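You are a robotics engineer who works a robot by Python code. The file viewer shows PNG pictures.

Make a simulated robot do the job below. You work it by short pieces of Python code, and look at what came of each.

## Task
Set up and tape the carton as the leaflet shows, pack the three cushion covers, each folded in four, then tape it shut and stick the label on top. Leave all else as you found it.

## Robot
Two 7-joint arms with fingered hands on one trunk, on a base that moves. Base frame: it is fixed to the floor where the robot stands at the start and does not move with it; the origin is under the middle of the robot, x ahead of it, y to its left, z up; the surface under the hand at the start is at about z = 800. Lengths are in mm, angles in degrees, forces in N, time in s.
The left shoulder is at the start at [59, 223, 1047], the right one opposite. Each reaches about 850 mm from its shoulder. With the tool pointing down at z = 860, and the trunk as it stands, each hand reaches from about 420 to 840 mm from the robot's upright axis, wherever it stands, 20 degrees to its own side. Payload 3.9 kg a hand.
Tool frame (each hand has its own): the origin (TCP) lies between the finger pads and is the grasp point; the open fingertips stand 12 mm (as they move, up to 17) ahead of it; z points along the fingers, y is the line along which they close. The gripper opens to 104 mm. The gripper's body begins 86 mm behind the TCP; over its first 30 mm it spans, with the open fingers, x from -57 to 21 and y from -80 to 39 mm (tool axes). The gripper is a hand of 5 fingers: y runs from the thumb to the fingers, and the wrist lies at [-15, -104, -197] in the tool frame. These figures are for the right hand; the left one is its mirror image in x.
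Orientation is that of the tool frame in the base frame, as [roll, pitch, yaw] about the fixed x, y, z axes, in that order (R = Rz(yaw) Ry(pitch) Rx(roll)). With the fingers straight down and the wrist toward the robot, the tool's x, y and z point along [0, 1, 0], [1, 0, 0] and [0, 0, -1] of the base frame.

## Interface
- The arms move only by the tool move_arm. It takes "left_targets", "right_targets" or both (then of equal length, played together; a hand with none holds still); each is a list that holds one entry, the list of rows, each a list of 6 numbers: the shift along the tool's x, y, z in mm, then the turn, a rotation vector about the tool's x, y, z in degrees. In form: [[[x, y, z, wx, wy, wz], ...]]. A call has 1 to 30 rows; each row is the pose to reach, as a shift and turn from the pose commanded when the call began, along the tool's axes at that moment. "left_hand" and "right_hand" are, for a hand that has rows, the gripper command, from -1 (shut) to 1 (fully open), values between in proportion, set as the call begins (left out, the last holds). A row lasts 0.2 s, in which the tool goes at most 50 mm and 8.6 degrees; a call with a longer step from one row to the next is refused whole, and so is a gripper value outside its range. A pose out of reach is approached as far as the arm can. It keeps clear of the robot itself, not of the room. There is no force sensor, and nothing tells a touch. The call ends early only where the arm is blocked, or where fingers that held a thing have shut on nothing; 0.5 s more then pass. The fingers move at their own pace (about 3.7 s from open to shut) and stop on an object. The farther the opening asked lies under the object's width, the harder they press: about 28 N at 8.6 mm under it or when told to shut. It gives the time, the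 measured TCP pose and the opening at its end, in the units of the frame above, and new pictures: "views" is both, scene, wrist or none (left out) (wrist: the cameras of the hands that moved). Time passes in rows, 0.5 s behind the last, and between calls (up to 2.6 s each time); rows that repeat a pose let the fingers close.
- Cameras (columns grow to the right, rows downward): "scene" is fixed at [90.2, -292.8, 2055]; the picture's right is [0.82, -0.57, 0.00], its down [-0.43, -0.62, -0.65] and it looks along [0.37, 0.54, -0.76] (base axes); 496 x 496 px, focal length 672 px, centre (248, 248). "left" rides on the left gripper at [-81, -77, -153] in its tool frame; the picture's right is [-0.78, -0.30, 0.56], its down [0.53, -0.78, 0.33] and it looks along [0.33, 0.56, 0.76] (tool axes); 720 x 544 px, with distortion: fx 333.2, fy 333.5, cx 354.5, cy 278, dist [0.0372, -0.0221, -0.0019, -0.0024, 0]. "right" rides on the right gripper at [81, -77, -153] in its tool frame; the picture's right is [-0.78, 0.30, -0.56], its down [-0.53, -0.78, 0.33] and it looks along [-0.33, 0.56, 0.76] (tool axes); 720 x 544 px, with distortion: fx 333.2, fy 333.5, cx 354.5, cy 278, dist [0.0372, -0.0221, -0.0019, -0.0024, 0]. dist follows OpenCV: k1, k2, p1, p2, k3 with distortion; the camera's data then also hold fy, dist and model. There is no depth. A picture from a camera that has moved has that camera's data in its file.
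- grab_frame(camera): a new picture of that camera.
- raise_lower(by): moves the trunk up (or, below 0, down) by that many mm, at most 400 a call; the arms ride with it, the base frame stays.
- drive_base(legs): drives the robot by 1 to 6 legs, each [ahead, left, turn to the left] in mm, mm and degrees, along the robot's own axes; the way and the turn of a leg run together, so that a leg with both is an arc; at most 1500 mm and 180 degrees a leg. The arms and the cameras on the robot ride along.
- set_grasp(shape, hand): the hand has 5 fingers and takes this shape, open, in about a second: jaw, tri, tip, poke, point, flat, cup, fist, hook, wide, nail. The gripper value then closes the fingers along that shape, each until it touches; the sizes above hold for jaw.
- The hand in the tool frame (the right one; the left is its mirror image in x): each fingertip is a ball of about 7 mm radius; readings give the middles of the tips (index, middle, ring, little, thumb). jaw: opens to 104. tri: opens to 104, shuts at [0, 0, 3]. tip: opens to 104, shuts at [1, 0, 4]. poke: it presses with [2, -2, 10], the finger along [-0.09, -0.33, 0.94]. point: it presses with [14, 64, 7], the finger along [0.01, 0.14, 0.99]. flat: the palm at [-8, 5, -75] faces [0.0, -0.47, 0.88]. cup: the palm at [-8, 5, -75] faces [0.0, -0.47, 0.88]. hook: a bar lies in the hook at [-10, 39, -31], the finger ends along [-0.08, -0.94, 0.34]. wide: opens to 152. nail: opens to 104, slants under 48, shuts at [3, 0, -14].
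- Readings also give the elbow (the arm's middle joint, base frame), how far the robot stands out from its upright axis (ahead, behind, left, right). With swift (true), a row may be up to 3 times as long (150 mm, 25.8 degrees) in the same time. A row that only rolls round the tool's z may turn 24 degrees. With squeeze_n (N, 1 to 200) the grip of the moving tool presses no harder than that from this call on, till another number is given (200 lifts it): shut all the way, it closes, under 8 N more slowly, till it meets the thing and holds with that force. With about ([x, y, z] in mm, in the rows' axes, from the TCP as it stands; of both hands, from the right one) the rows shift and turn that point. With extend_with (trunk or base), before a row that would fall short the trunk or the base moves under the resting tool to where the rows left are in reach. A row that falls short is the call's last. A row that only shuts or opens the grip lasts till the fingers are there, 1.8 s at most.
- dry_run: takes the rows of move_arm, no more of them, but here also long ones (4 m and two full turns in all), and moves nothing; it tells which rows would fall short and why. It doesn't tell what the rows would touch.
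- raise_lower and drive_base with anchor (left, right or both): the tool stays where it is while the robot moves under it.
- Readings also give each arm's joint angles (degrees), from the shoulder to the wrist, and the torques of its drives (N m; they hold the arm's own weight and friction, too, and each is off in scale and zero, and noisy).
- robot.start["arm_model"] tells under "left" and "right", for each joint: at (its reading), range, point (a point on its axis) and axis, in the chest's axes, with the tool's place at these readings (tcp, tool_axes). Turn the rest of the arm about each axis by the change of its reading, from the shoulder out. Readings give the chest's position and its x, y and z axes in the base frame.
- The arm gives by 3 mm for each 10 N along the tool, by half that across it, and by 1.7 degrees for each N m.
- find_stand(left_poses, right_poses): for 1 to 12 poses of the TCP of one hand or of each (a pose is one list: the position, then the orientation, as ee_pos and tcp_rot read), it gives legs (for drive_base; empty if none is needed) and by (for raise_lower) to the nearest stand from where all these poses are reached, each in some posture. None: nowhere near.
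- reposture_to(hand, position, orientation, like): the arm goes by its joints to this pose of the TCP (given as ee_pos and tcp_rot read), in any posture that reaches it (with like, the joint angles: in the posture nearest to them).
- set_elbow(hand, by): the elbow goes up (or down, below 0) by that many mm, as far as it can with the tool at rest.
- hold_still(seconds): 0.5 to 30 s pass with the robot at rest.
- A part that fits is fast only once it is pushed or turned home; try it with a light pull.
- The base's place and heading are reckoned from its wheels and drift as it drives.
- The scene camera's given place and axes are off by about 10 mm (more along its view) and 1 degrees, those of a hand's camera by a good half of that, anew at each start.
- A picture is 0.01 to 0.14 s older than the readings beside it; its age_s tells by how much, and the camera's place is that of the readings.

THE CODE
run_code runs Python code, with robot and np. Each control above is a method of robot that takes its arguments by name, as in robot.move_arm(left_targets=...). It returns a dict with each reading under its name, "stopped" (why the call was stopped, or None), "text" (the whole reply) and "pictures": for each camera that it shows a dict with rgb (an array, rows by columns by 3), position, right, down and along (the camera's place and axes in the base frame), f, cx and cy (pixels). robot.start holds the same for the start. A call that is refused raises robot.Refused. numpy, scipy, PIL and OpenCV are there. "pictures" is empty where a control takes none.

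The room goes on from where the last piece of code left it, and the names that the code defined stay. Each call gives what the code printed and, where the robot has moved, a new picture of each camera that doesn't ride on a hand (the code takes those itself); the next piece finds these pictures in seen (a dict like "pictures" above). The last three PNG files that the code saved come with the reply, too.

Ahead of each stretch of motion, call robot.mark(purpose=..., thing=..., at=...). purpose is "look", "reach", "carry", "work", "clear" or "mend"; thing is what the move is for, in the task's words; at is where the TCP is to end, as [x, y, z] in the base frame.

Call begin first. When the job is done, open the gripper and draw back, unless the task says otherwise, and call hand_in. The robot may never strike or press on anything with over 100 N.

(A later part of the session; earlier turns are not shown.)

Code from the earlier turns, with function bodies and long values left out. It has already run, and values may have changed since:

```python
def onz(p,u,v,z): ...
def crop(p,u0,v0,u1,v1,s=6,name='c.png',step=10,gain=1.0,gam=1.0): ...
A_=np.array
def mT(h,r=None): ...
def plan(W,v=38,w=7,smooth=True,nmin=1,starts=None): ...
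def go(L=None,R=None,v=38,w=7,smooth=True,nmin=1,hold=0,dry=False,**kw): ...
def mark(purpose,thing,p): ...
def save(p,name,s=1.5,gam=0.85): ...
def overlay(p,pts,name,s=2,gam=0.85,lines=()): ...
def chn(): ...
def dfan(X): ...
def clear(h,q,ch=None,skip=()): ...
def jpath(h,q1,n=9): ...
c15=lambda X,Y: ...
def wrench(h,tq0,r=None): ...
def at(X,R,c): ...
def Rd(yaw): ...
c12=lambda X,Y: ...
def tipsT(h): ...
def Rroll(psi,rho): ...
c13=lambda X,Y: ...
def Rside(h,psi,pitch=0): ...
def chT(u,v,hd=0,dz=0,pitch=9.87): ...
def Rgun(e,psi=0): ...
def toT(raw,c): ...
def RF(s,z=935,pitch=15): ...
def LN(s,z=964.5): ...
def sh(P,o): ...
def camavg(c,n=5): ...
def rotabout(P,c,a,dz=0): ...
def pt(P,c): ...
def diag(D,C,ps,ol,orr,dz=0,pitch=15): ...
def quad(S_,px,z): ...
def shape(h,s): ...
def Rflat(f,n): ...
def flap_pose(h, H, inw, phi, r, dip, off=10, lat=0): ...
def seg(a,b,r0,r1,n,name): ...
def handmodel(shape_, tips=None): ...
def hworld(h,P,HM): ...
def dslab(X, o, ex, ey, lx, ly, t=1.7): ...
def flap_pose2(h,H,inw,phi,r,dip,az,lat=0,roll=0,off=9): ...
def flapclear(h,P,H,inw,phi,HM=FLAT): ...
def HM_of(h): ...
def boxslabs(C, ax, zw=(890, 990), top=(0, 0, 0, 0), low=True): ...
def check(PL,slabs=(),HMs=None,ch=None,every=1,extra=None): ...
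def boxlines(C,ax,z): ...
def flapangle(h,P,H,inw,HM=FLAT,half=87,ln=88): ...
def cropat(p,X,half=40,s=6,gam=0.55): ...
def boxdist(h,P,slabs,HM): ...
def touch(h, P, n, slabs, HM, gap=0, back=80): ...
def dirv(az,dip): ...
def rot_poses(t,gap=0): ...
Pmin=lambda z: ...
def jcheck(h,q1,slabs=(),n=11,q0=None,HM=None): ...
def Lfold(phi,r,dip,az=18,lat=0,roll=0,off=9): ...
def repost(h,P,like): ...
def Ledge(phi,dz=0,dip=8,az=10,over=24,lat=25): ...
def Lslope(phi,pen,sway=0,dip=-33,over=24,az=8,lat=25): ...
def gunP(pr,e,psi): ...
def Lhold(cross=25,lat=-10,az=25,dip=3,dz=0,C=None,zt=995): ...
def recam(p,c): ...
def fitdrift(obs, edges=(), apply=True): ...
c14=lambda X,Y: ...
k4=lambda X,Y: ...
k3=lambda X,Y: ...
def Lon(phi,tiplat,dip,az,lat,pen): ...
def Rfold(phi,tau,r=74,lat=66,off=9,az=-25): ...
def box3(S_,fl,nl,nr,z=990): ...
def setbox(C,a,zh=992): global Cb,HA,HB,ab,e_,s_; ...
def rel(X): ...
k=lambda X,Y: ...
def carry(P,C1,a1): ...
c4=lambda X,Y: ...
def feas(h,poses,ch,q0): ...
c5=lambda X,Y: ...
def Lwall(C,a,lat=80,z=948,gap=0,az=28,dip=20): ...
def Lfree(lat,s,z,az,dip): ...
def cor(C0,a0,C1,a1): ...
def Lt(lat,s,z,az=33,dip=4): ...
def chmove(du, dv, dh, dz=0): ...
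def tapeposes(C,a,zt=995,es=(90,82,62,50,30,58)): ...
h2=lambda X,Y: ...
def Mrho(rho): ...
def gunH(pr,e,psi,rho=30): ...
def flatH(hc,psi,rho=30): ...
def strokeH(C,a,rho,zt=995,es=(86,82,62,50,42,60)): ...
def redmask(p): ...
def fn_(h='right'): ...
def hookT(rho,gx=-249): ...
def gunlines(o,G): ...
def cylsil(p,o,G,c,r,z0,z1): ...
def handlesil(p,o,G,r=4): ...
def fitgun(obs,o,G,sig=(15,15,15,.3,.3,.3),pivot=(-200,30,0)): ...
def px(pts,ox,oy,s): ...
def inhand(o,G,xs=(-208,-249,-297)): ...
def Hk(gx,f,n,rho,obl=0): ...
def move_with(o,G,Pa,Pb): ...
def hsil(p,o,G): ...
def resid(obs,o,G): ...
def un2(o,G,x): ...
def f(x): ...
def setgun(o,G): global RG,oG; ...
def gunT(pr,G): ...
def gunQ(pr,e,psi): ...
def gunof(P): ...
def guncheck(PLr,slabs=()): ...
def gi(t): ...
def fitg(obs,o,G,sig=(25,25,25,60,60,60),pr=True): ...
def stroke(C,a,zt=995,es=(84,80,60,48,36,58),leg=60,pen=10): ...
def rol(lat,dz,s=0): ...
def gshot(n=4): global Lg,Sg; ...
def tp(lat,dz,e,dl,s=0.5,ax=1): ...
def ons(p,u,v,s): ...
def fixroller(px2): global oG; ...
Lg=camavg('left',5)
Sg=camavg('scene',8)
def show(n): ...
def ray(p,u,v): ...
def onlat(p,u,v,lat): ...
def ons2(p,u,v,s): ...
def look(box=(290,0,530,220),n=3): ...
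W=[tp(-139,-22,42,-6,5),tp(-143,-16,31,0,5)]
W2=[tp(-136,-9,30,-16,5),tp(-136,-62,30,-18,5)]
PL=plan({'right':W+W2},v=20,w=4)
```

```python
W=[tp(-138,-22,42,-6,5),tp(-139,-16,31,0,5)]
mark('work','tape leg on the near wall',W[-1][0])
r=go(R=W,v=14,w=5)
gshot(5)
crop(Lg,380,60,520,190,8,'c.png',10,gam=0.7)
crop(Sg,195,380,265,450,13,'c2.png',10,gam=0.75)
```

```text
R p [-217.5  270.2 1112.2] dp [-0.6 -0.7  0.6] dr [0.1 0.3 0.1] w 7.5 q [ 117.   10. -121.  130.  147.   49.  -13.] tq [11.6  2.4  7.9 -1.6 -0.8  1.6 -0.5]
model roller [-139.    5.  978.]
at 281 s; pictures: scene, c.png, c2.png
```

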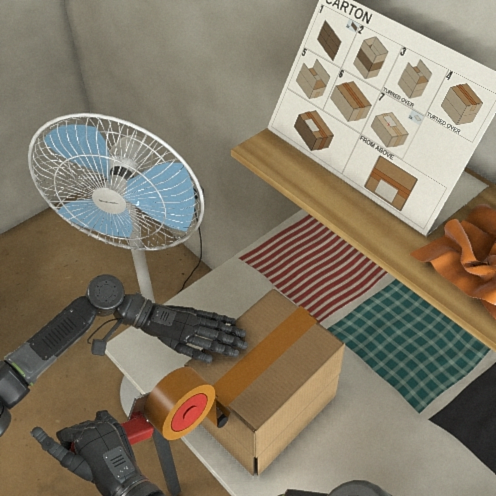

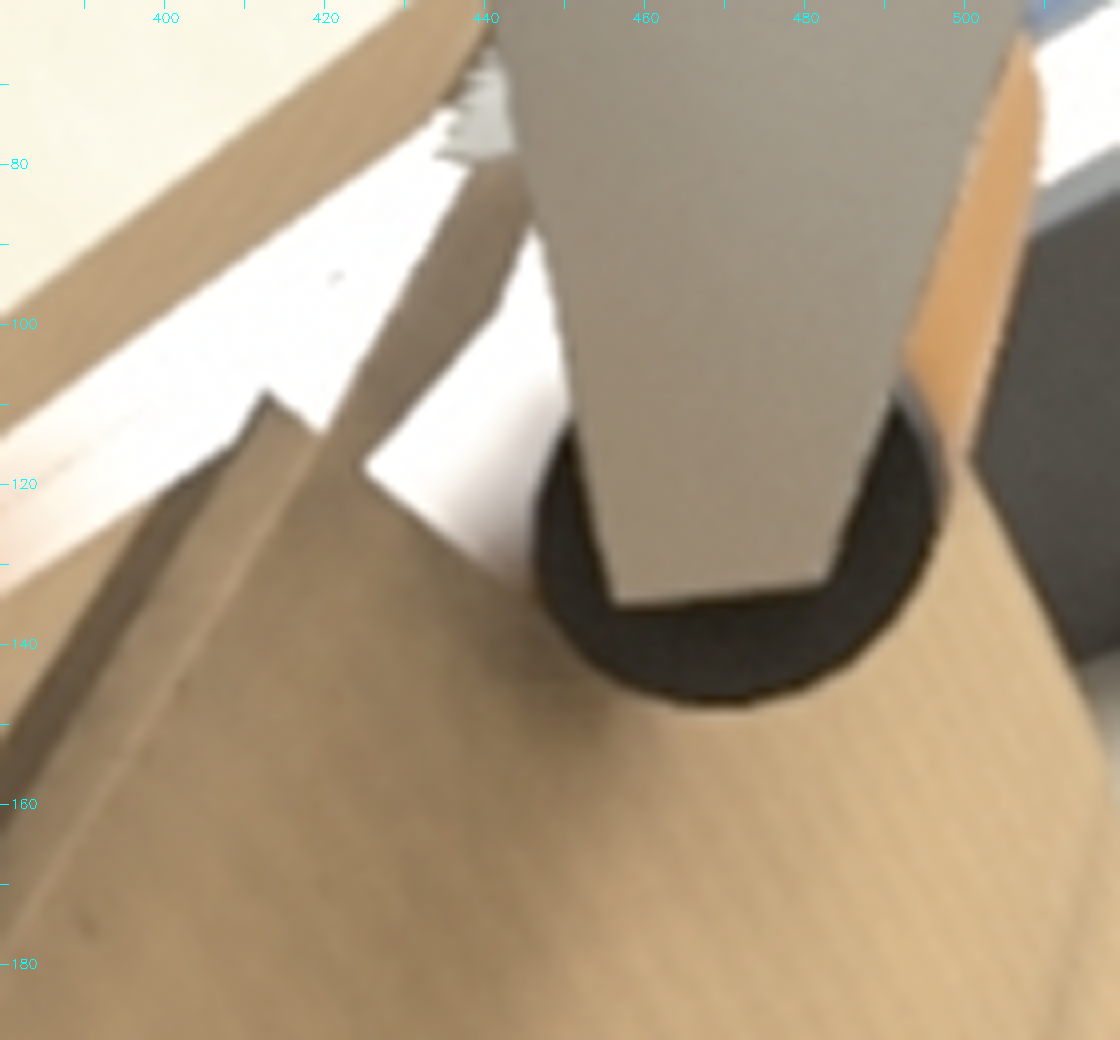

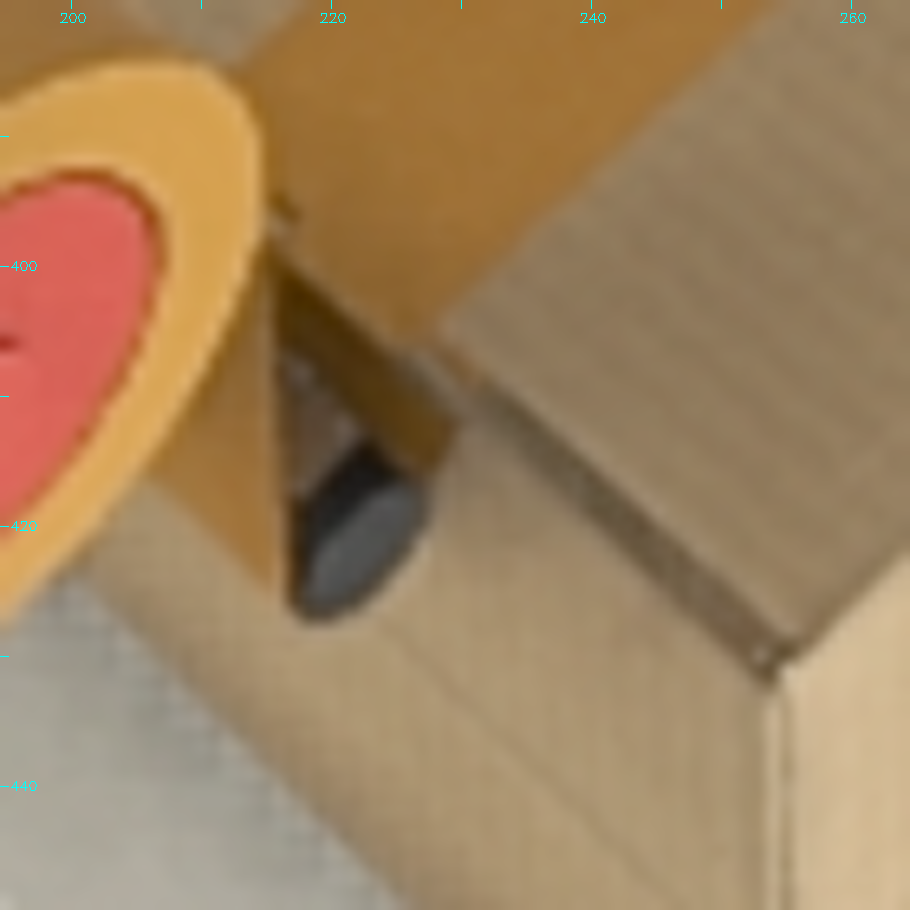

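```python
W=[tp(-137,-11,30,-3,5),tp(-135.5,-10,30,-14,5),tp(-135.5,-20,30,-16,5),tp(-135.5,-34,30,-16,5)]
mark('work','tape leg on the near wall',W[-1][0])
r=go(R=W,v=7,w=5)
gshot(5)
crop(Lg,380,70,540,220,7,'c.png',10,gam=0.7)
crop(Sg,195,380,265,450,13,'c2.png',10,gam=0.75)
```

```text
R p [-208.8  271.7 1103.8] dp [-1.1  0.2  0.6] dr [-0.1  0.9 -0.1] w 7.6 q [ 116.   11. -122.  128.  146.   48.  -13.] tq [12.8  2.1  7.9 -2.8 -0.8  2.2 -0.8]
model roller [-130.    5.  971.]
at 283 s; pictures: scene, c.png, c2.png
```

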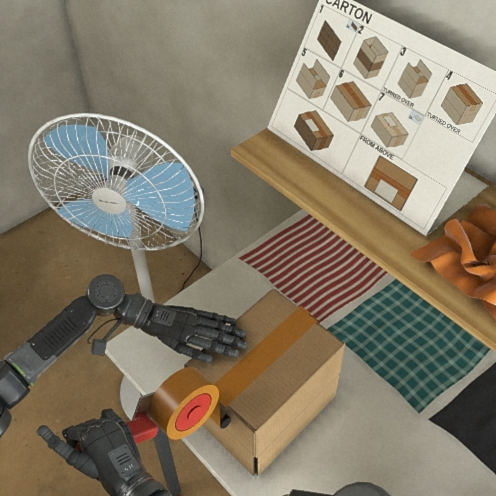

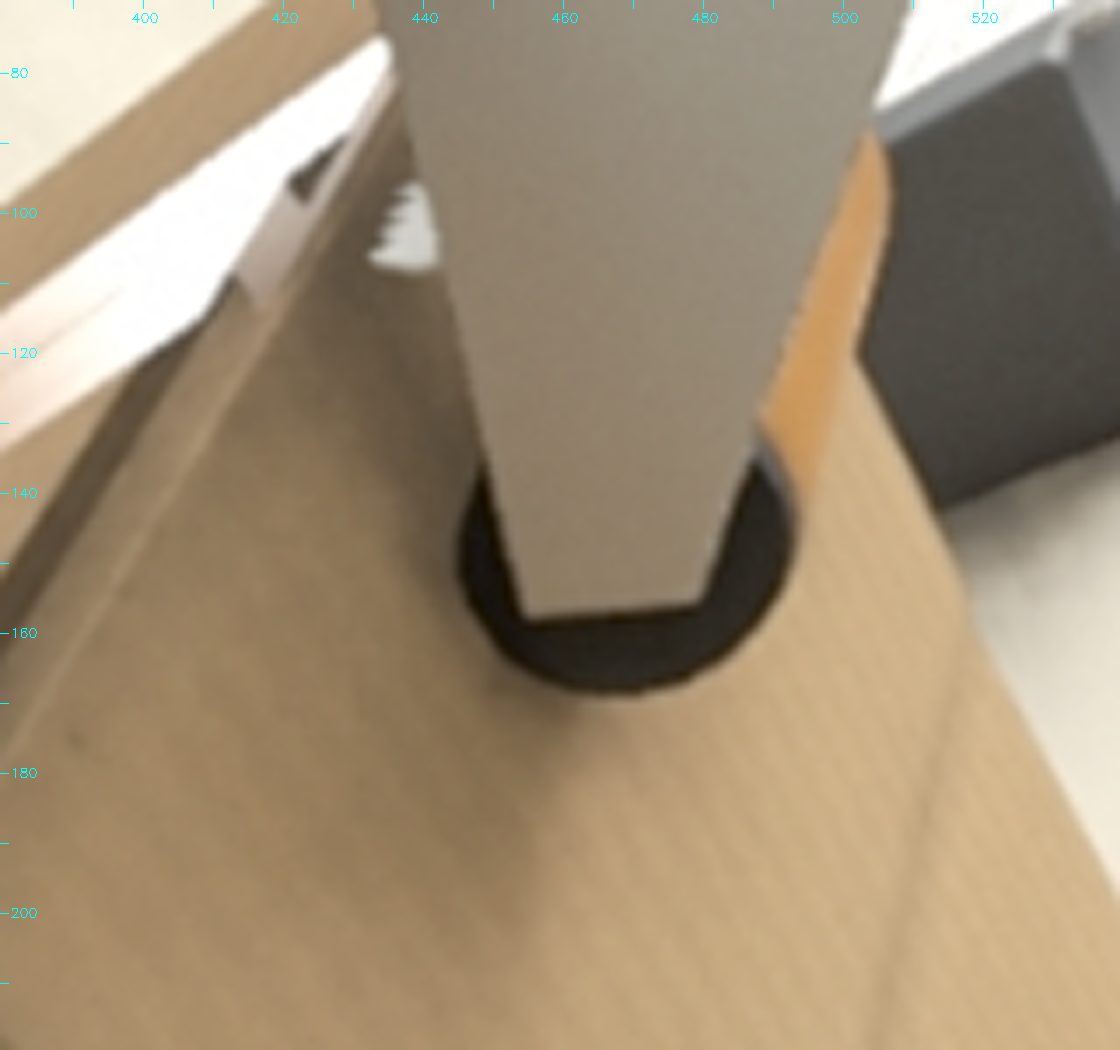

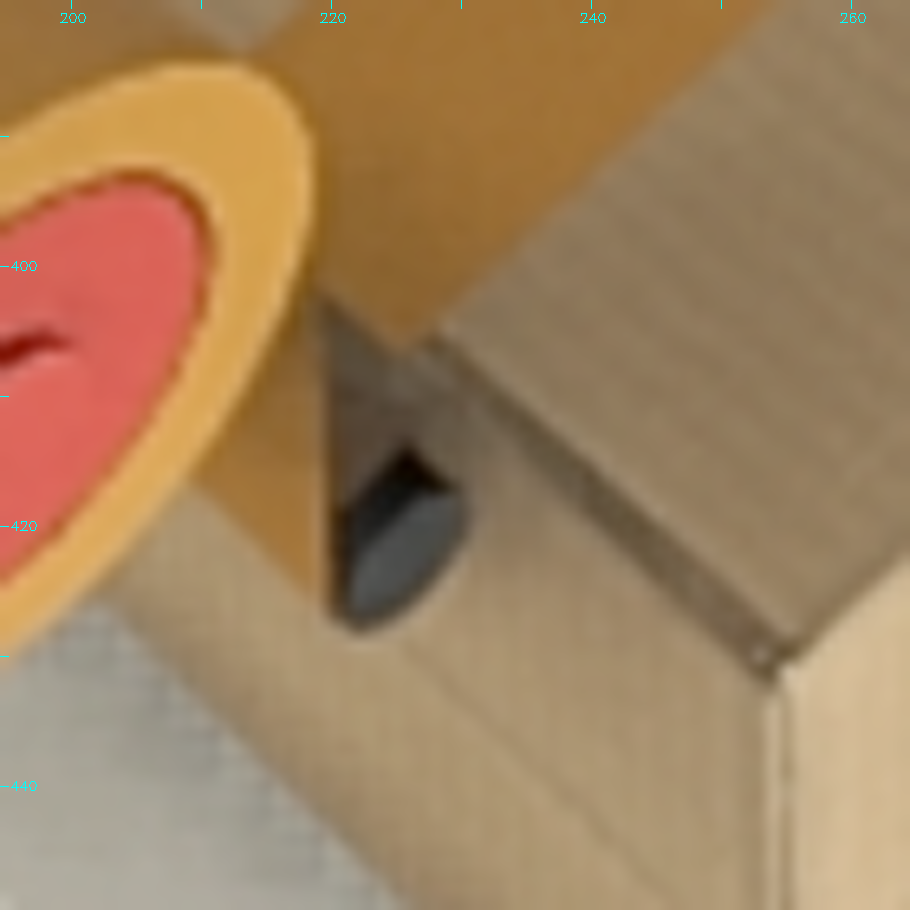

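```python
crop(Sg,280,285,345,345,14,'c2.png',10,gam=0.75)
for e in (20,10,0):
    W=[tp(-141,-30,e,0,5)]
    print(e,W[0][0].round()); PL=plan({'right':W},v=20,w=4); check(PL); go(R=W,dry=True)
```

```text
20 [-240.  269. 1049.]
right n 5 ikerr 0 marg 15 q [ 107.    4. -125.  129.  144.   58.  -31.] {}
2 rows: every row is in reach
right fingertips at the last pose, as now bent (base frame): [[64.0, 193.0, 1075.0], [81.0, 191.0, 1069.0], [97.0, 194.0, 1063.0], [111.0, 216.0, 1063.0], [25.0, 225.0, 1124.0]]
10 [-250.  269. 1002.]
right n 7 ikerr 0 marg 16 q [  98.    2. -128.  127.  140.   61.  -45.] {}
3 rows: every row is in reach
right fingertips at the last pose, as now bent (base frame): [[50.0, 190.0, 1028.0], [67.0, 189.0, 1025.0], [83.0, 192.0, 1022.0], [97.0, 213.0, 1025.0], [3.0, 221.0, 1070.0]]
0 [-253.  268.  954.]
right n 9 ikerr 0 marg 16 q [  88.    2. -130.  123.  133.   61.  -58.] {}
6 rows: every row is in reach
right fingertips at the last pose, as now bent (base frame): [[43.0, 189.0, 978.0], [61.0, 187.0, 978.0], [78.0, 191.0, 978.0], [91.0, 212.0, 984.0], [-10.0, 218.0, 1013.0]]
at 283 s; pictures: scene, c2.png
```

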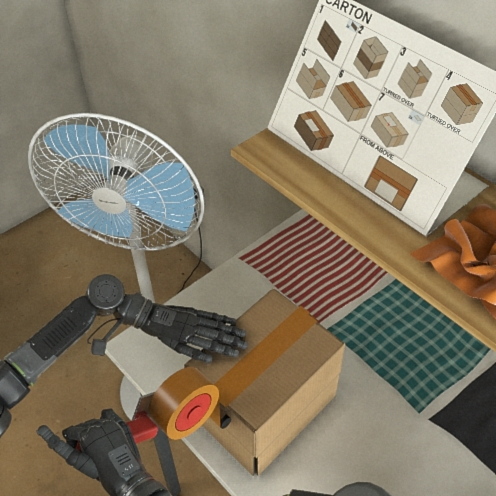

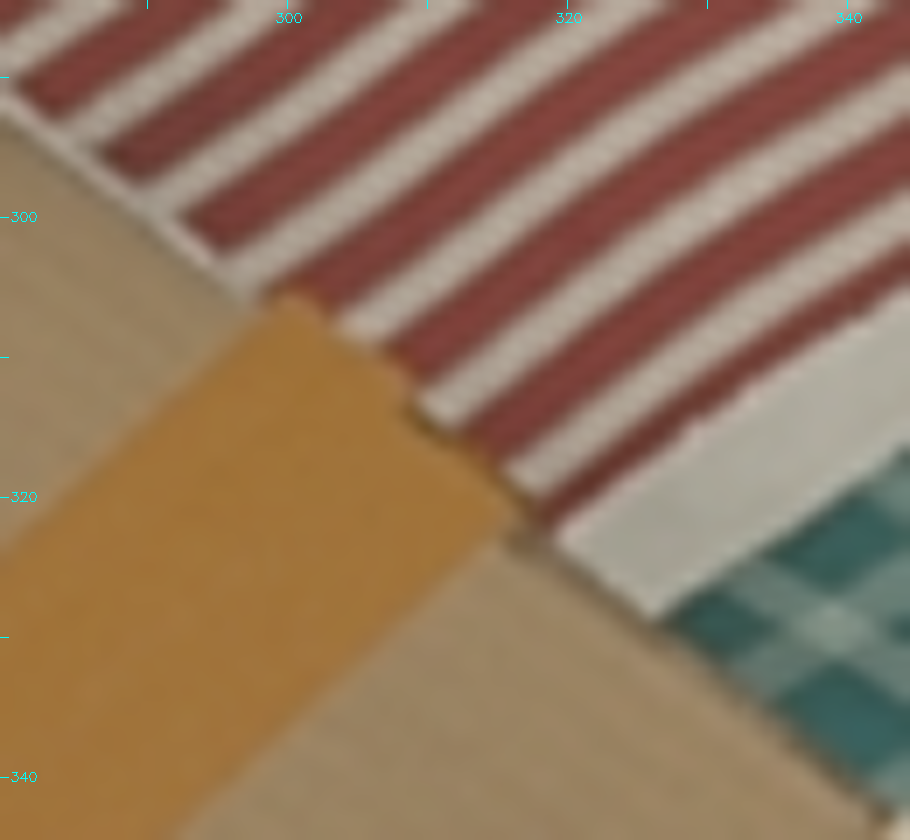

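```python
print([ons2(Lg,469,147.5,s) for s in (20,23,26)])
W=[tp(-139,-28,26,-4,5),tp(-140,-12,10,0,5),tp(-139,-8,2,0,5)]
mark('work','tape leg on the near wall',W[-1][0])
r=go(R=W,v=20,w=6)
gshot(5)
crop(Lg,380,50,540,200,7,'c.png',10,gam=0.7)
crop(Sg,195,380,265,450,13,'c2.png',10,gam=0.75)
```

```text
[array([-135.6,   20. ,  962.4]), array([-136.8,   23. ,  963.5]), array([-138. ,   26. ,  964.7])]
R p [-251.6  268.2  985.9] dp [-0.9 -0.3  0.3] dr [ 0.  -0.1 -0.2] w 7.5 q [  87.    7. -122.  126.  138.   56.  -64.] tq [11.4  0.3  8.4  2.  -1.1  1.  -0.5]
model roller [-139.    4.  988.]
at 285 s; pictures: scene, c.png, c2.png
```

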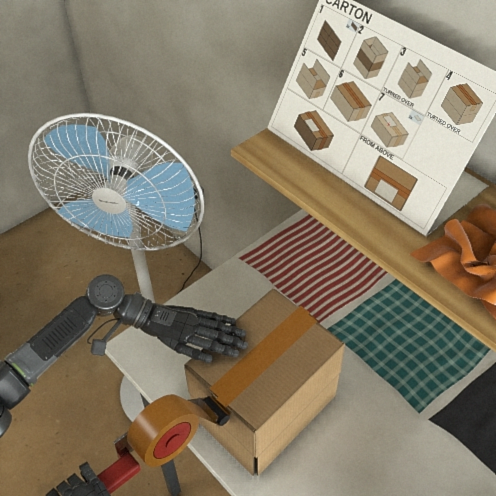

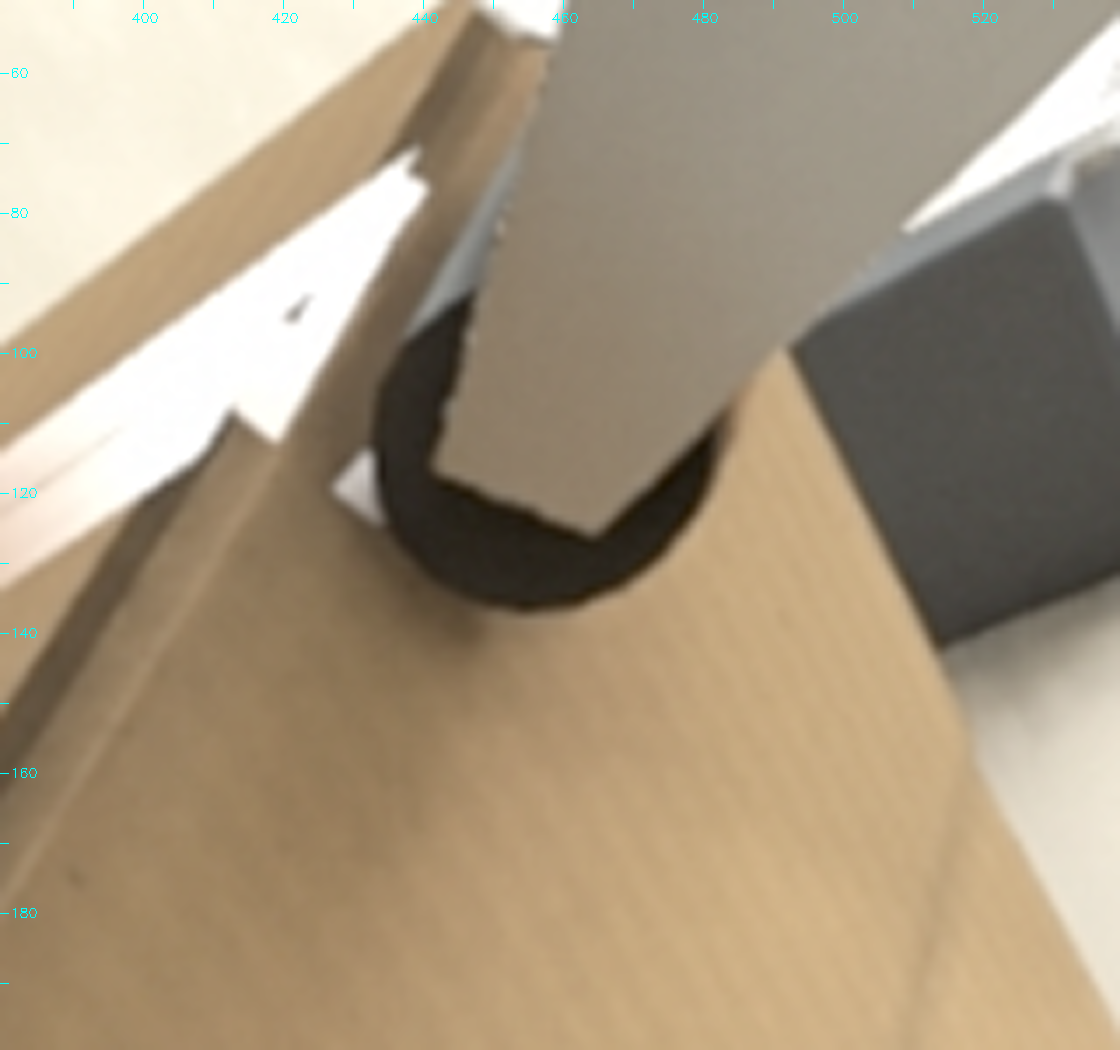

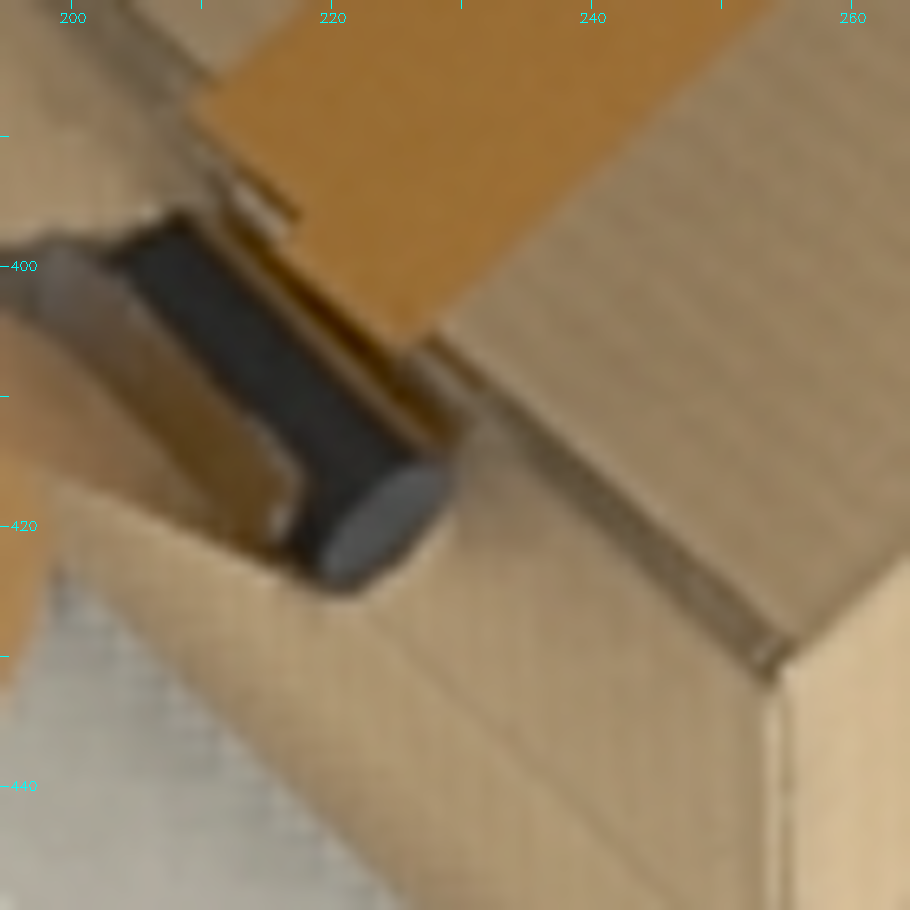

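```python
W=[tp(-134,-4,2,0,5),tp(-133,-10,2,0,5),tp(-133,-28,2,0,5)]
mark('work','tape leg on the near wall',W[-1][0])
r=go(R=W,v=6,w=6)
gshot(5)
crop(Lg,380,60,540,210,7,'c.png',10,gam=0.7)
crop(Sg,195,380,265,450,13,'c2.png',10,gam=0.75)
```

```text
R p [-247.4  267.8  965.5] dp [-2.6 -1.1 -0.1] dr [ 0.  -0.1 -0.3] w 7.5 q [  76.   12. -116.  124.  136.   48.  -72.] tq [11.9  0.7 10.   1.8 -0.8  1.6 -0.6]
model roller [-135.    2.  967.]
at 287 s; pictures: scene, c.png, c2.png
```

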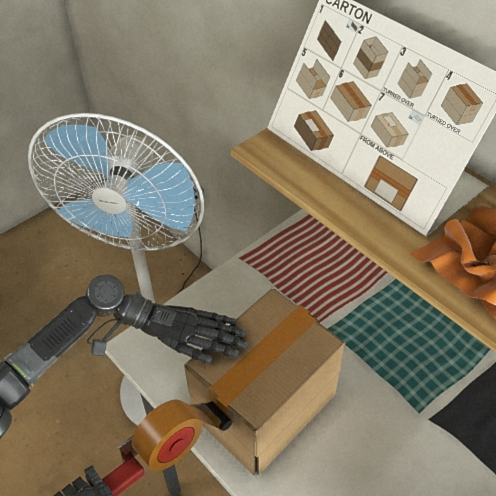

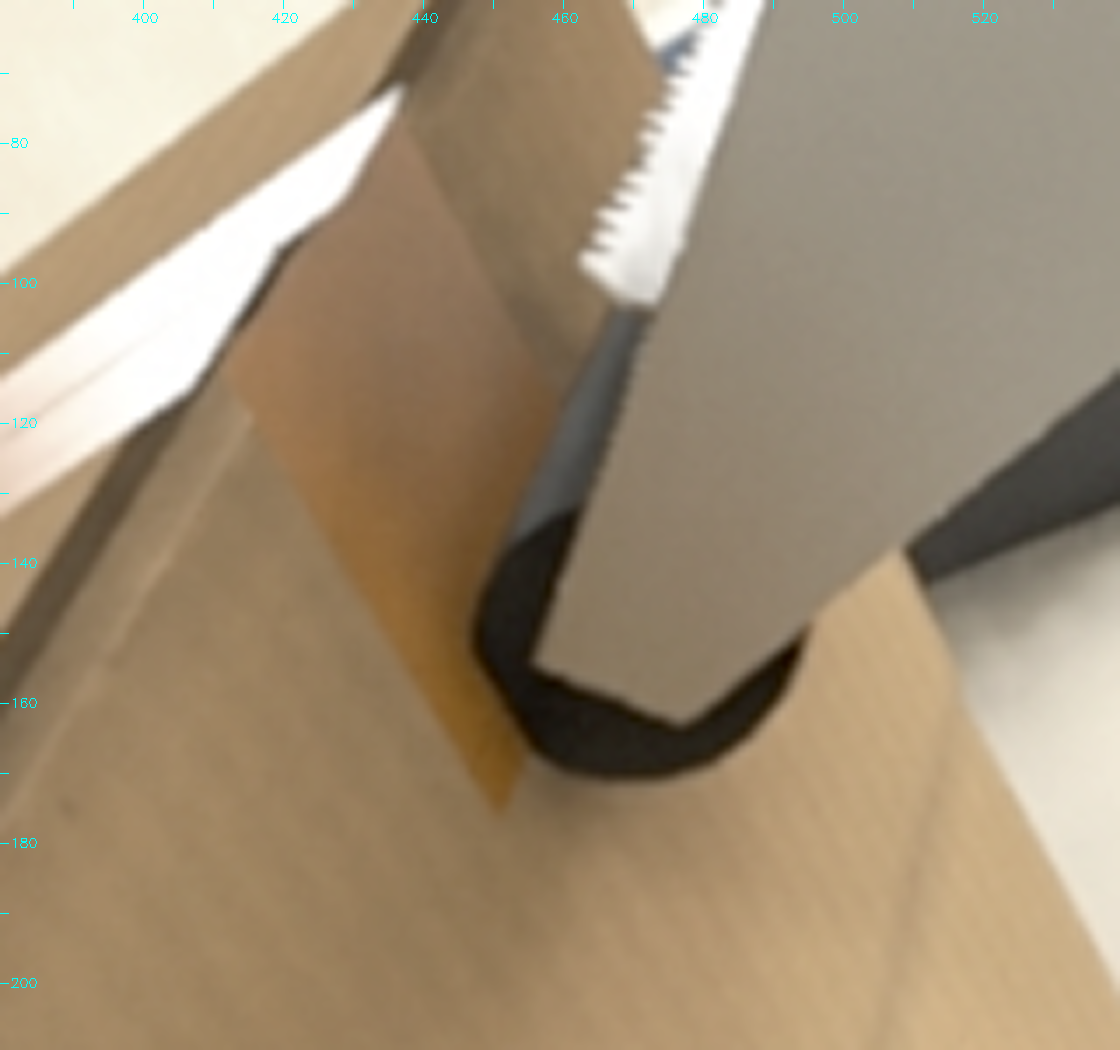

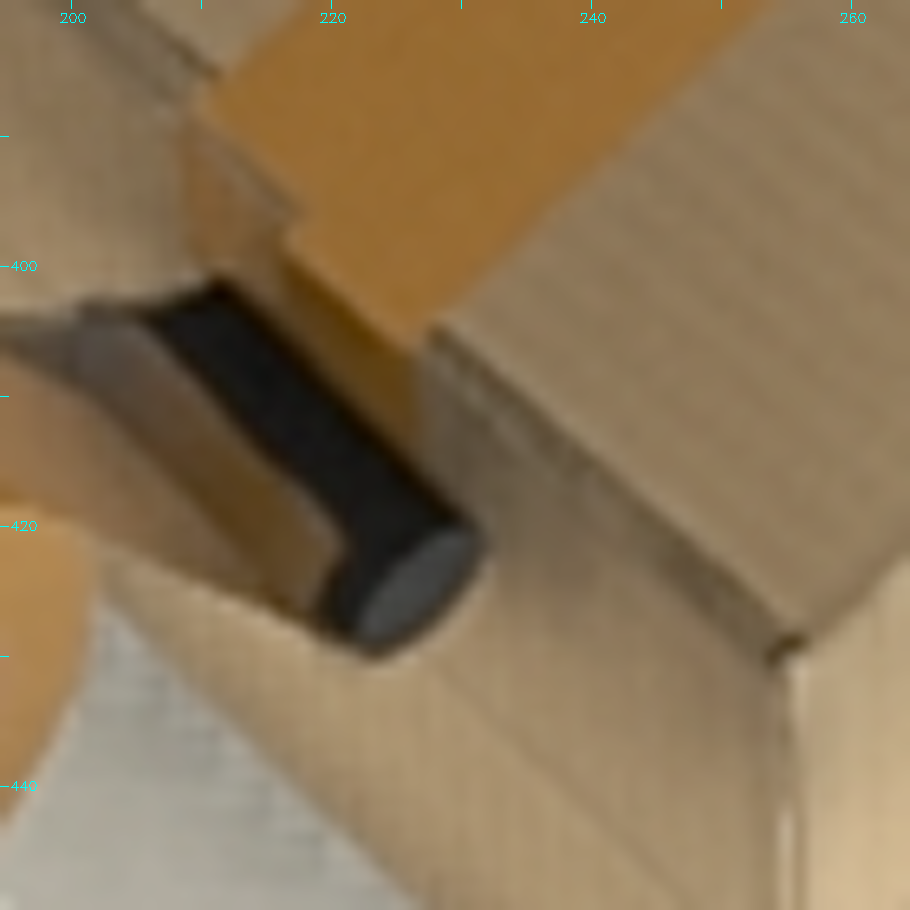

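```python
for uv in [(451,176),(412,112),(437,77),(460,116)]: print(uv,rel(onlat(Lg,*uv,-123.5)))
print([ons2(Lg,471,150,s) for s in (12,16,20)],[ons2(Lg,462,97,s) for s in (12,16,20)])
def rollgap(lat,dz,e,K=(-124,-1)):
    c,s=np.cos(np.radians(e)),np.sin(np.radians(e))
    C=A_([lat-105*c+57*s,dz+105*s+57*c]); T_=A_([lat-11.6*c+25.4*s,dz+11.6*s+25.4*c])
    return round(np.linalg.norm(C-A_(K))-53.5 if C[0]<K[0] else C[1]-K[1]-53.5,1),T_.round(1)
for e,dz in [(50,-66),(55,-68),(60,-68),(65,-66),(70,-64)]:
    c,s=np.cos(np.radians(e)),np.sin(np.radians(e)); lat=-123.5-max(12,-11.6*c+25.4*s)
    print(e,dz,round(lat,1),rollgap(lat,dz,e))
```

```text
(451, 176) [-124.   28.  955.]
(412, 112) [-124.   27.  994.]
(437, 77) [-124.  -21.  992.]
(460, 116) [-124.  -23.  966.]
[array([-132.8,   12. ,  957.1]), array([-134.3,   16. ,  958.7]), array([-135.9,   20. ,  960.3])] [array([-141.3,   12. ,  983.5]), array([-142.6,   16. ,  984.5]), array([-144. ,   20. ,  985.5])]
50 -66 -135.5 (np.float64(9.4), array([-123.5,  -40.8]))
55 -68 -137.7 (np.float64(4.9), array([-123.5,  -43.9]))
60 -68 -139.7 (np.float64(2.2), array([-123.5,  -45.3]))
65 -66 -141.6 (np.float64(1.7), array([-123.5,  -44.8]))
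70 -64 -143.4 (np.float64(1.7), array([-123.5,  -44.4]))
at 287 s; pictures: none, as the robot has not moved
```

```python
W=[tp(-133,-33,2,0,8),tp(-138,-44,14,-7,11),tp(-139,-57,36,-7,10),tp(-137.5,-66,50,-7,9),tp(-138,-67,55,-10,9)]
PL=plan({'right':W},v=20,w=4); check(PL); guncheck(PL['right'])
mark('work','cut the tape',W[-1][0])
r=go(R=W,v=22,w=5)
gshot(5)
crop(Lg,380,60,560,240,6,'c.png',10,gam=0.7)
crop(Sg,175,370,265,460,10,'c2.png',10,gam=0.75)
```

```text
right n 15 ikerr 0 marg 8 q [ 103.   24. -104.  116.  149.   20.   -1.] {}
gun {'left': (31, 14)}
R p [-137.8  279.5 1156.9] dp [-4.5 -1.2  3.5] dr [-0.2  0.3 -0.1] w 7.5 q [ 101.   25. -102.  117.  155.   19.   -9.] tq [12.4  2.2  6.4 -4.4 -0.5  2.  -0.7]
model roller [-135.    7.  936.]
at 290 s; pictures: scene, c.png, c2.png
```

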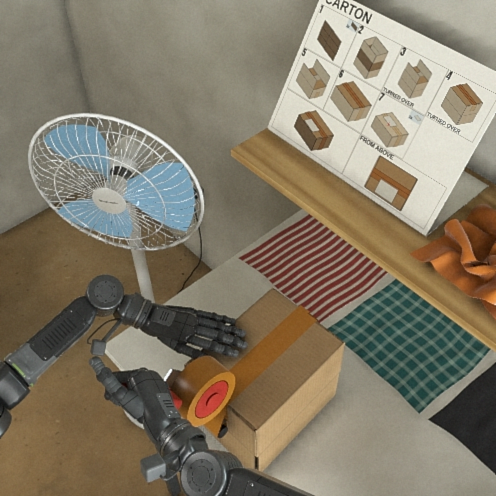

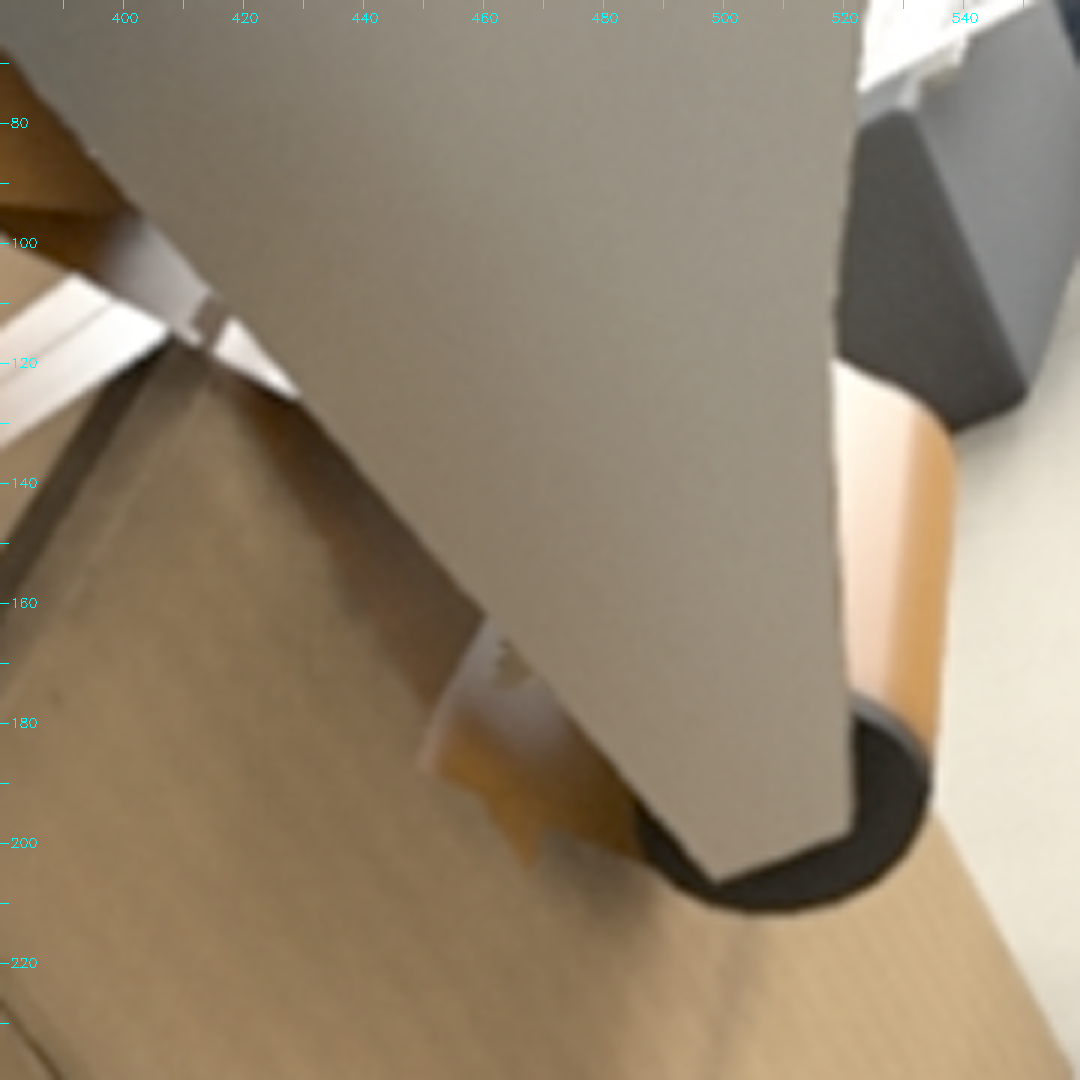

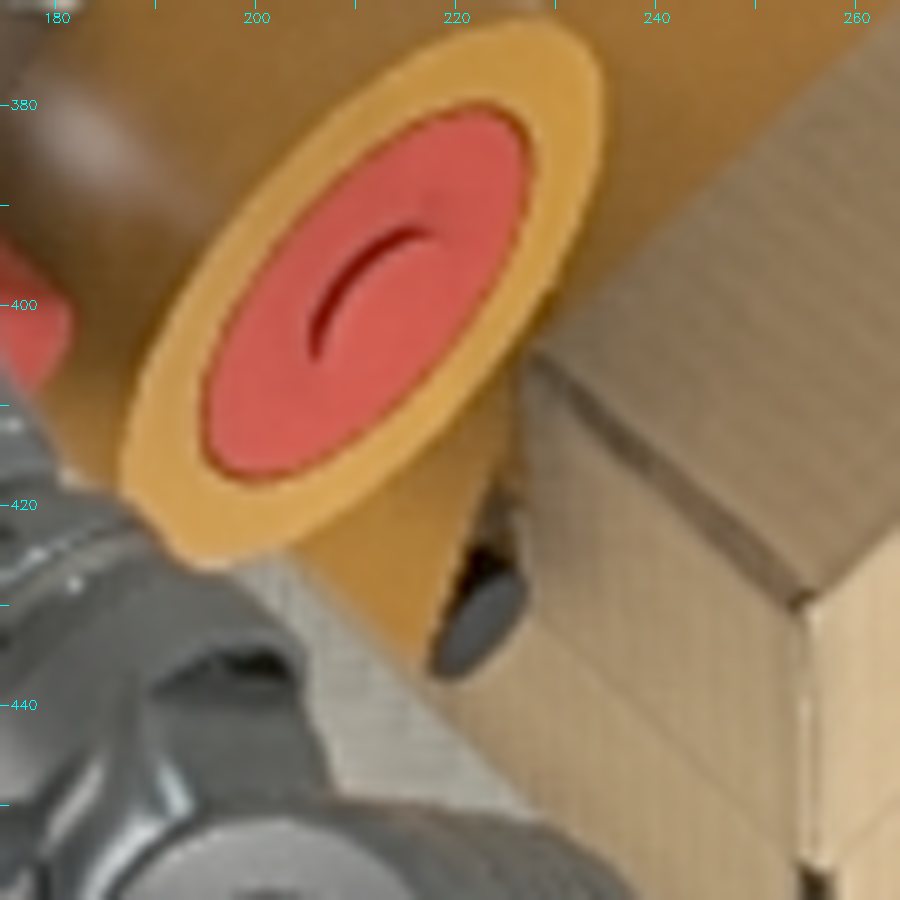

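```python
o,G=gunof(mT('right'))
overlay(Lg,{'K':rol(-124,-1,27)},'l.png',2,lines=gunlines(o,G))
for s in (24,28,32):
    print(s,'roller',ons2(Lg,510,190,s),'teeth',ons2(Lg,463,173,s),'plate',ons2(Lg,499,206.5,s),ons2(Lg,430,127,s),ons2(Lg,380,68,s))
print('anchor',rel(onlat(Lg,449,188,-123.5)),'decal end',rel(onlat(Lg,468,205,-123.5)),'edge',rel(onlat(Lg,410,115,-123.5)))
save(Sg,'s.png',2)
```

```text
24 roller [-145.    24.   932.7] teeth [-128.5   24.   952.8] plate [-136.    24.   925.3] [-126.2   24.   983. ] [-120.5   24.  1018.5]
28 roller [-146.4   28.   935. ] teeth [-130.3   28.   954.6] plate [-137.6   28.   927.8] [-128.1   28.   984.1] [-122.5   28.  1018.7]
32 roller [-147.8   32.   937.3] teeth [-132.1   32.   956.5] plate [-139.2   32.   930.3] [-129.9   32.   985.2] [-124.5   32.  1019. ]
anchor [-124.   36.  954.] decal end [-123.   28.  936.] edge [-124.   30.  995.]
at 290 s; pictures: l.png, s.png
```

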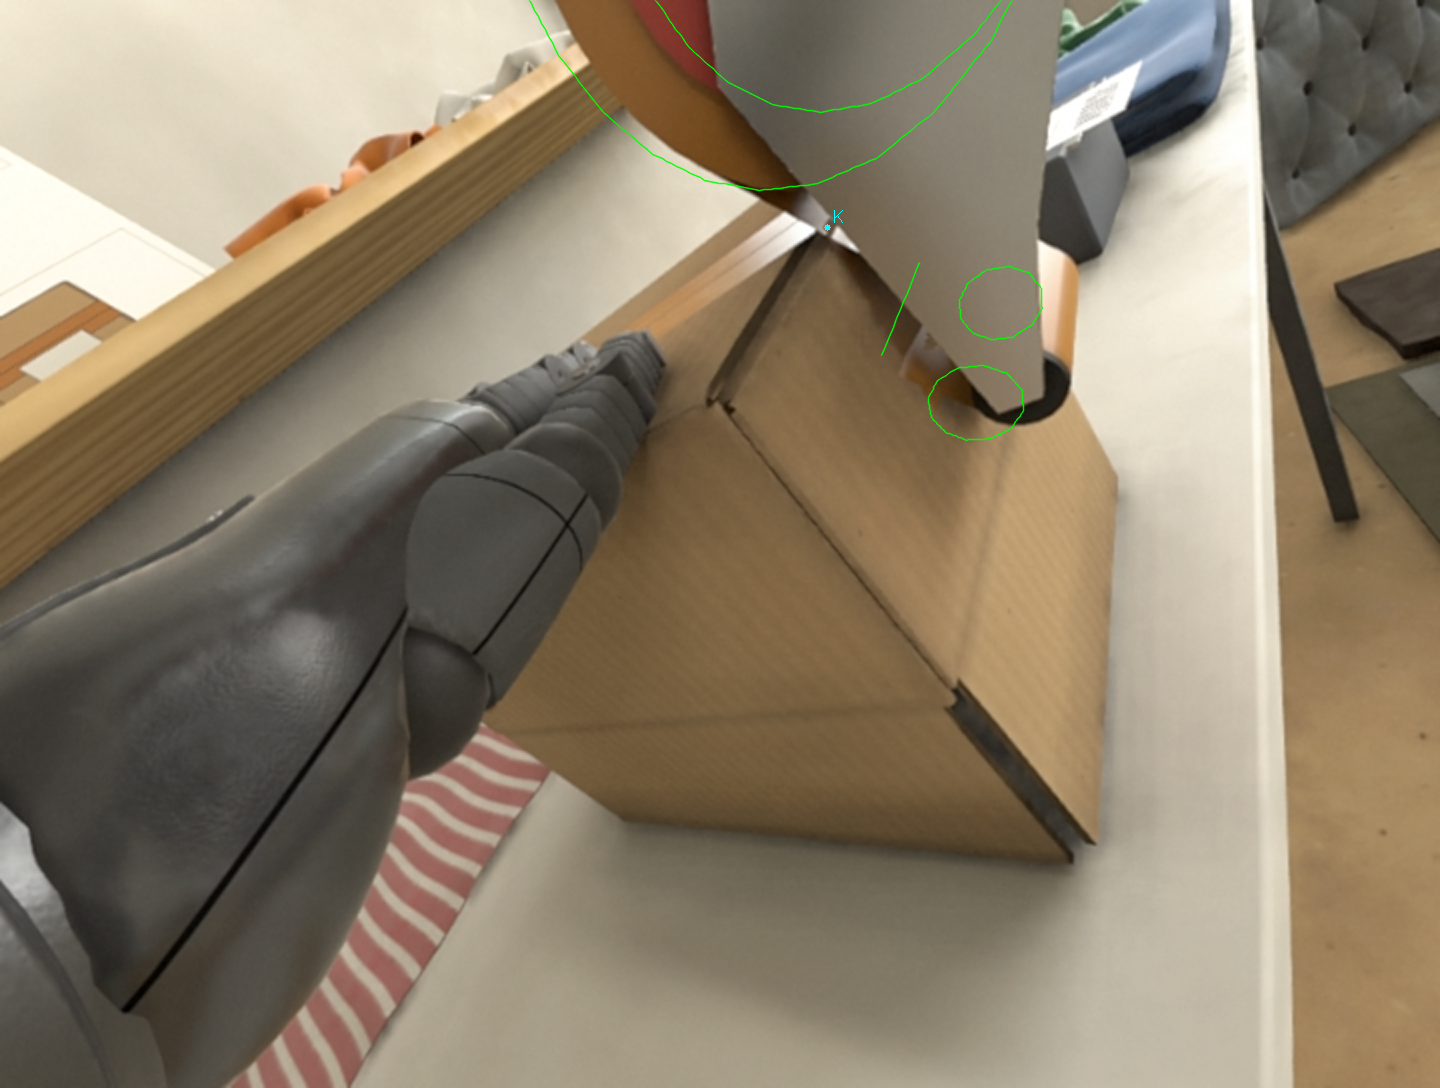

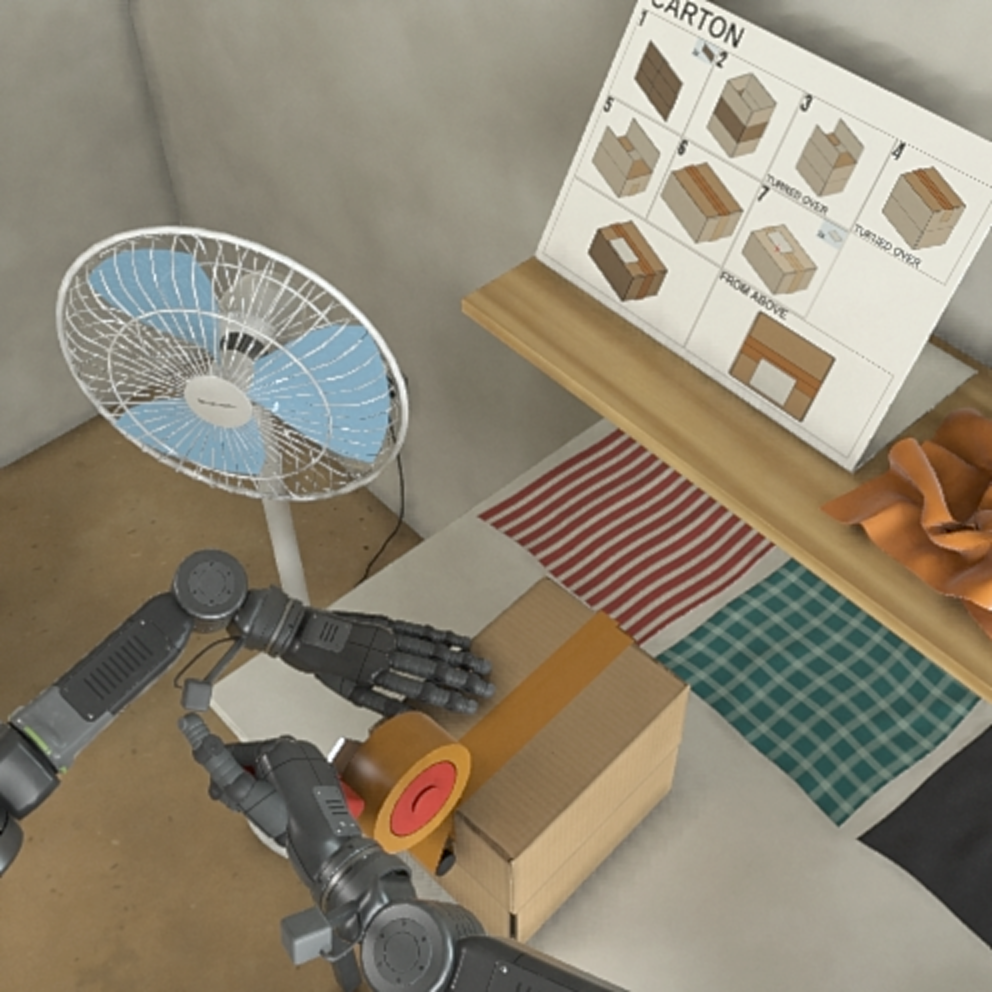

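```python
W=[tp(-146,-58,53,-4,7),tp(-156,-56,50,0,6)]
mark('work','cut the tape',W[-1][0])
r=go(R=W,v=12,w=5)
gshot(5)
crop(Lg,400,60,580,240,6,'c.png',10,gam=0.7)
crop(Sg,175,370,265,460,10,'c2.png',10,gam=0.75)
```

```text
R p [-178.1  273.3 1143.4] dp [-0.4 -1.3  0.2] dr [-0.1 -0.  -0.3] w 7.5 q [ 108.   21. -110.  124.  152.   31.   -6.] tq [13.8  0.1  8.9 -0.9 -0.7  1.6 -0.4]
model roller [-156.    3.  939.]
at 291 s; pictures: scene, c.png, c2.png
```

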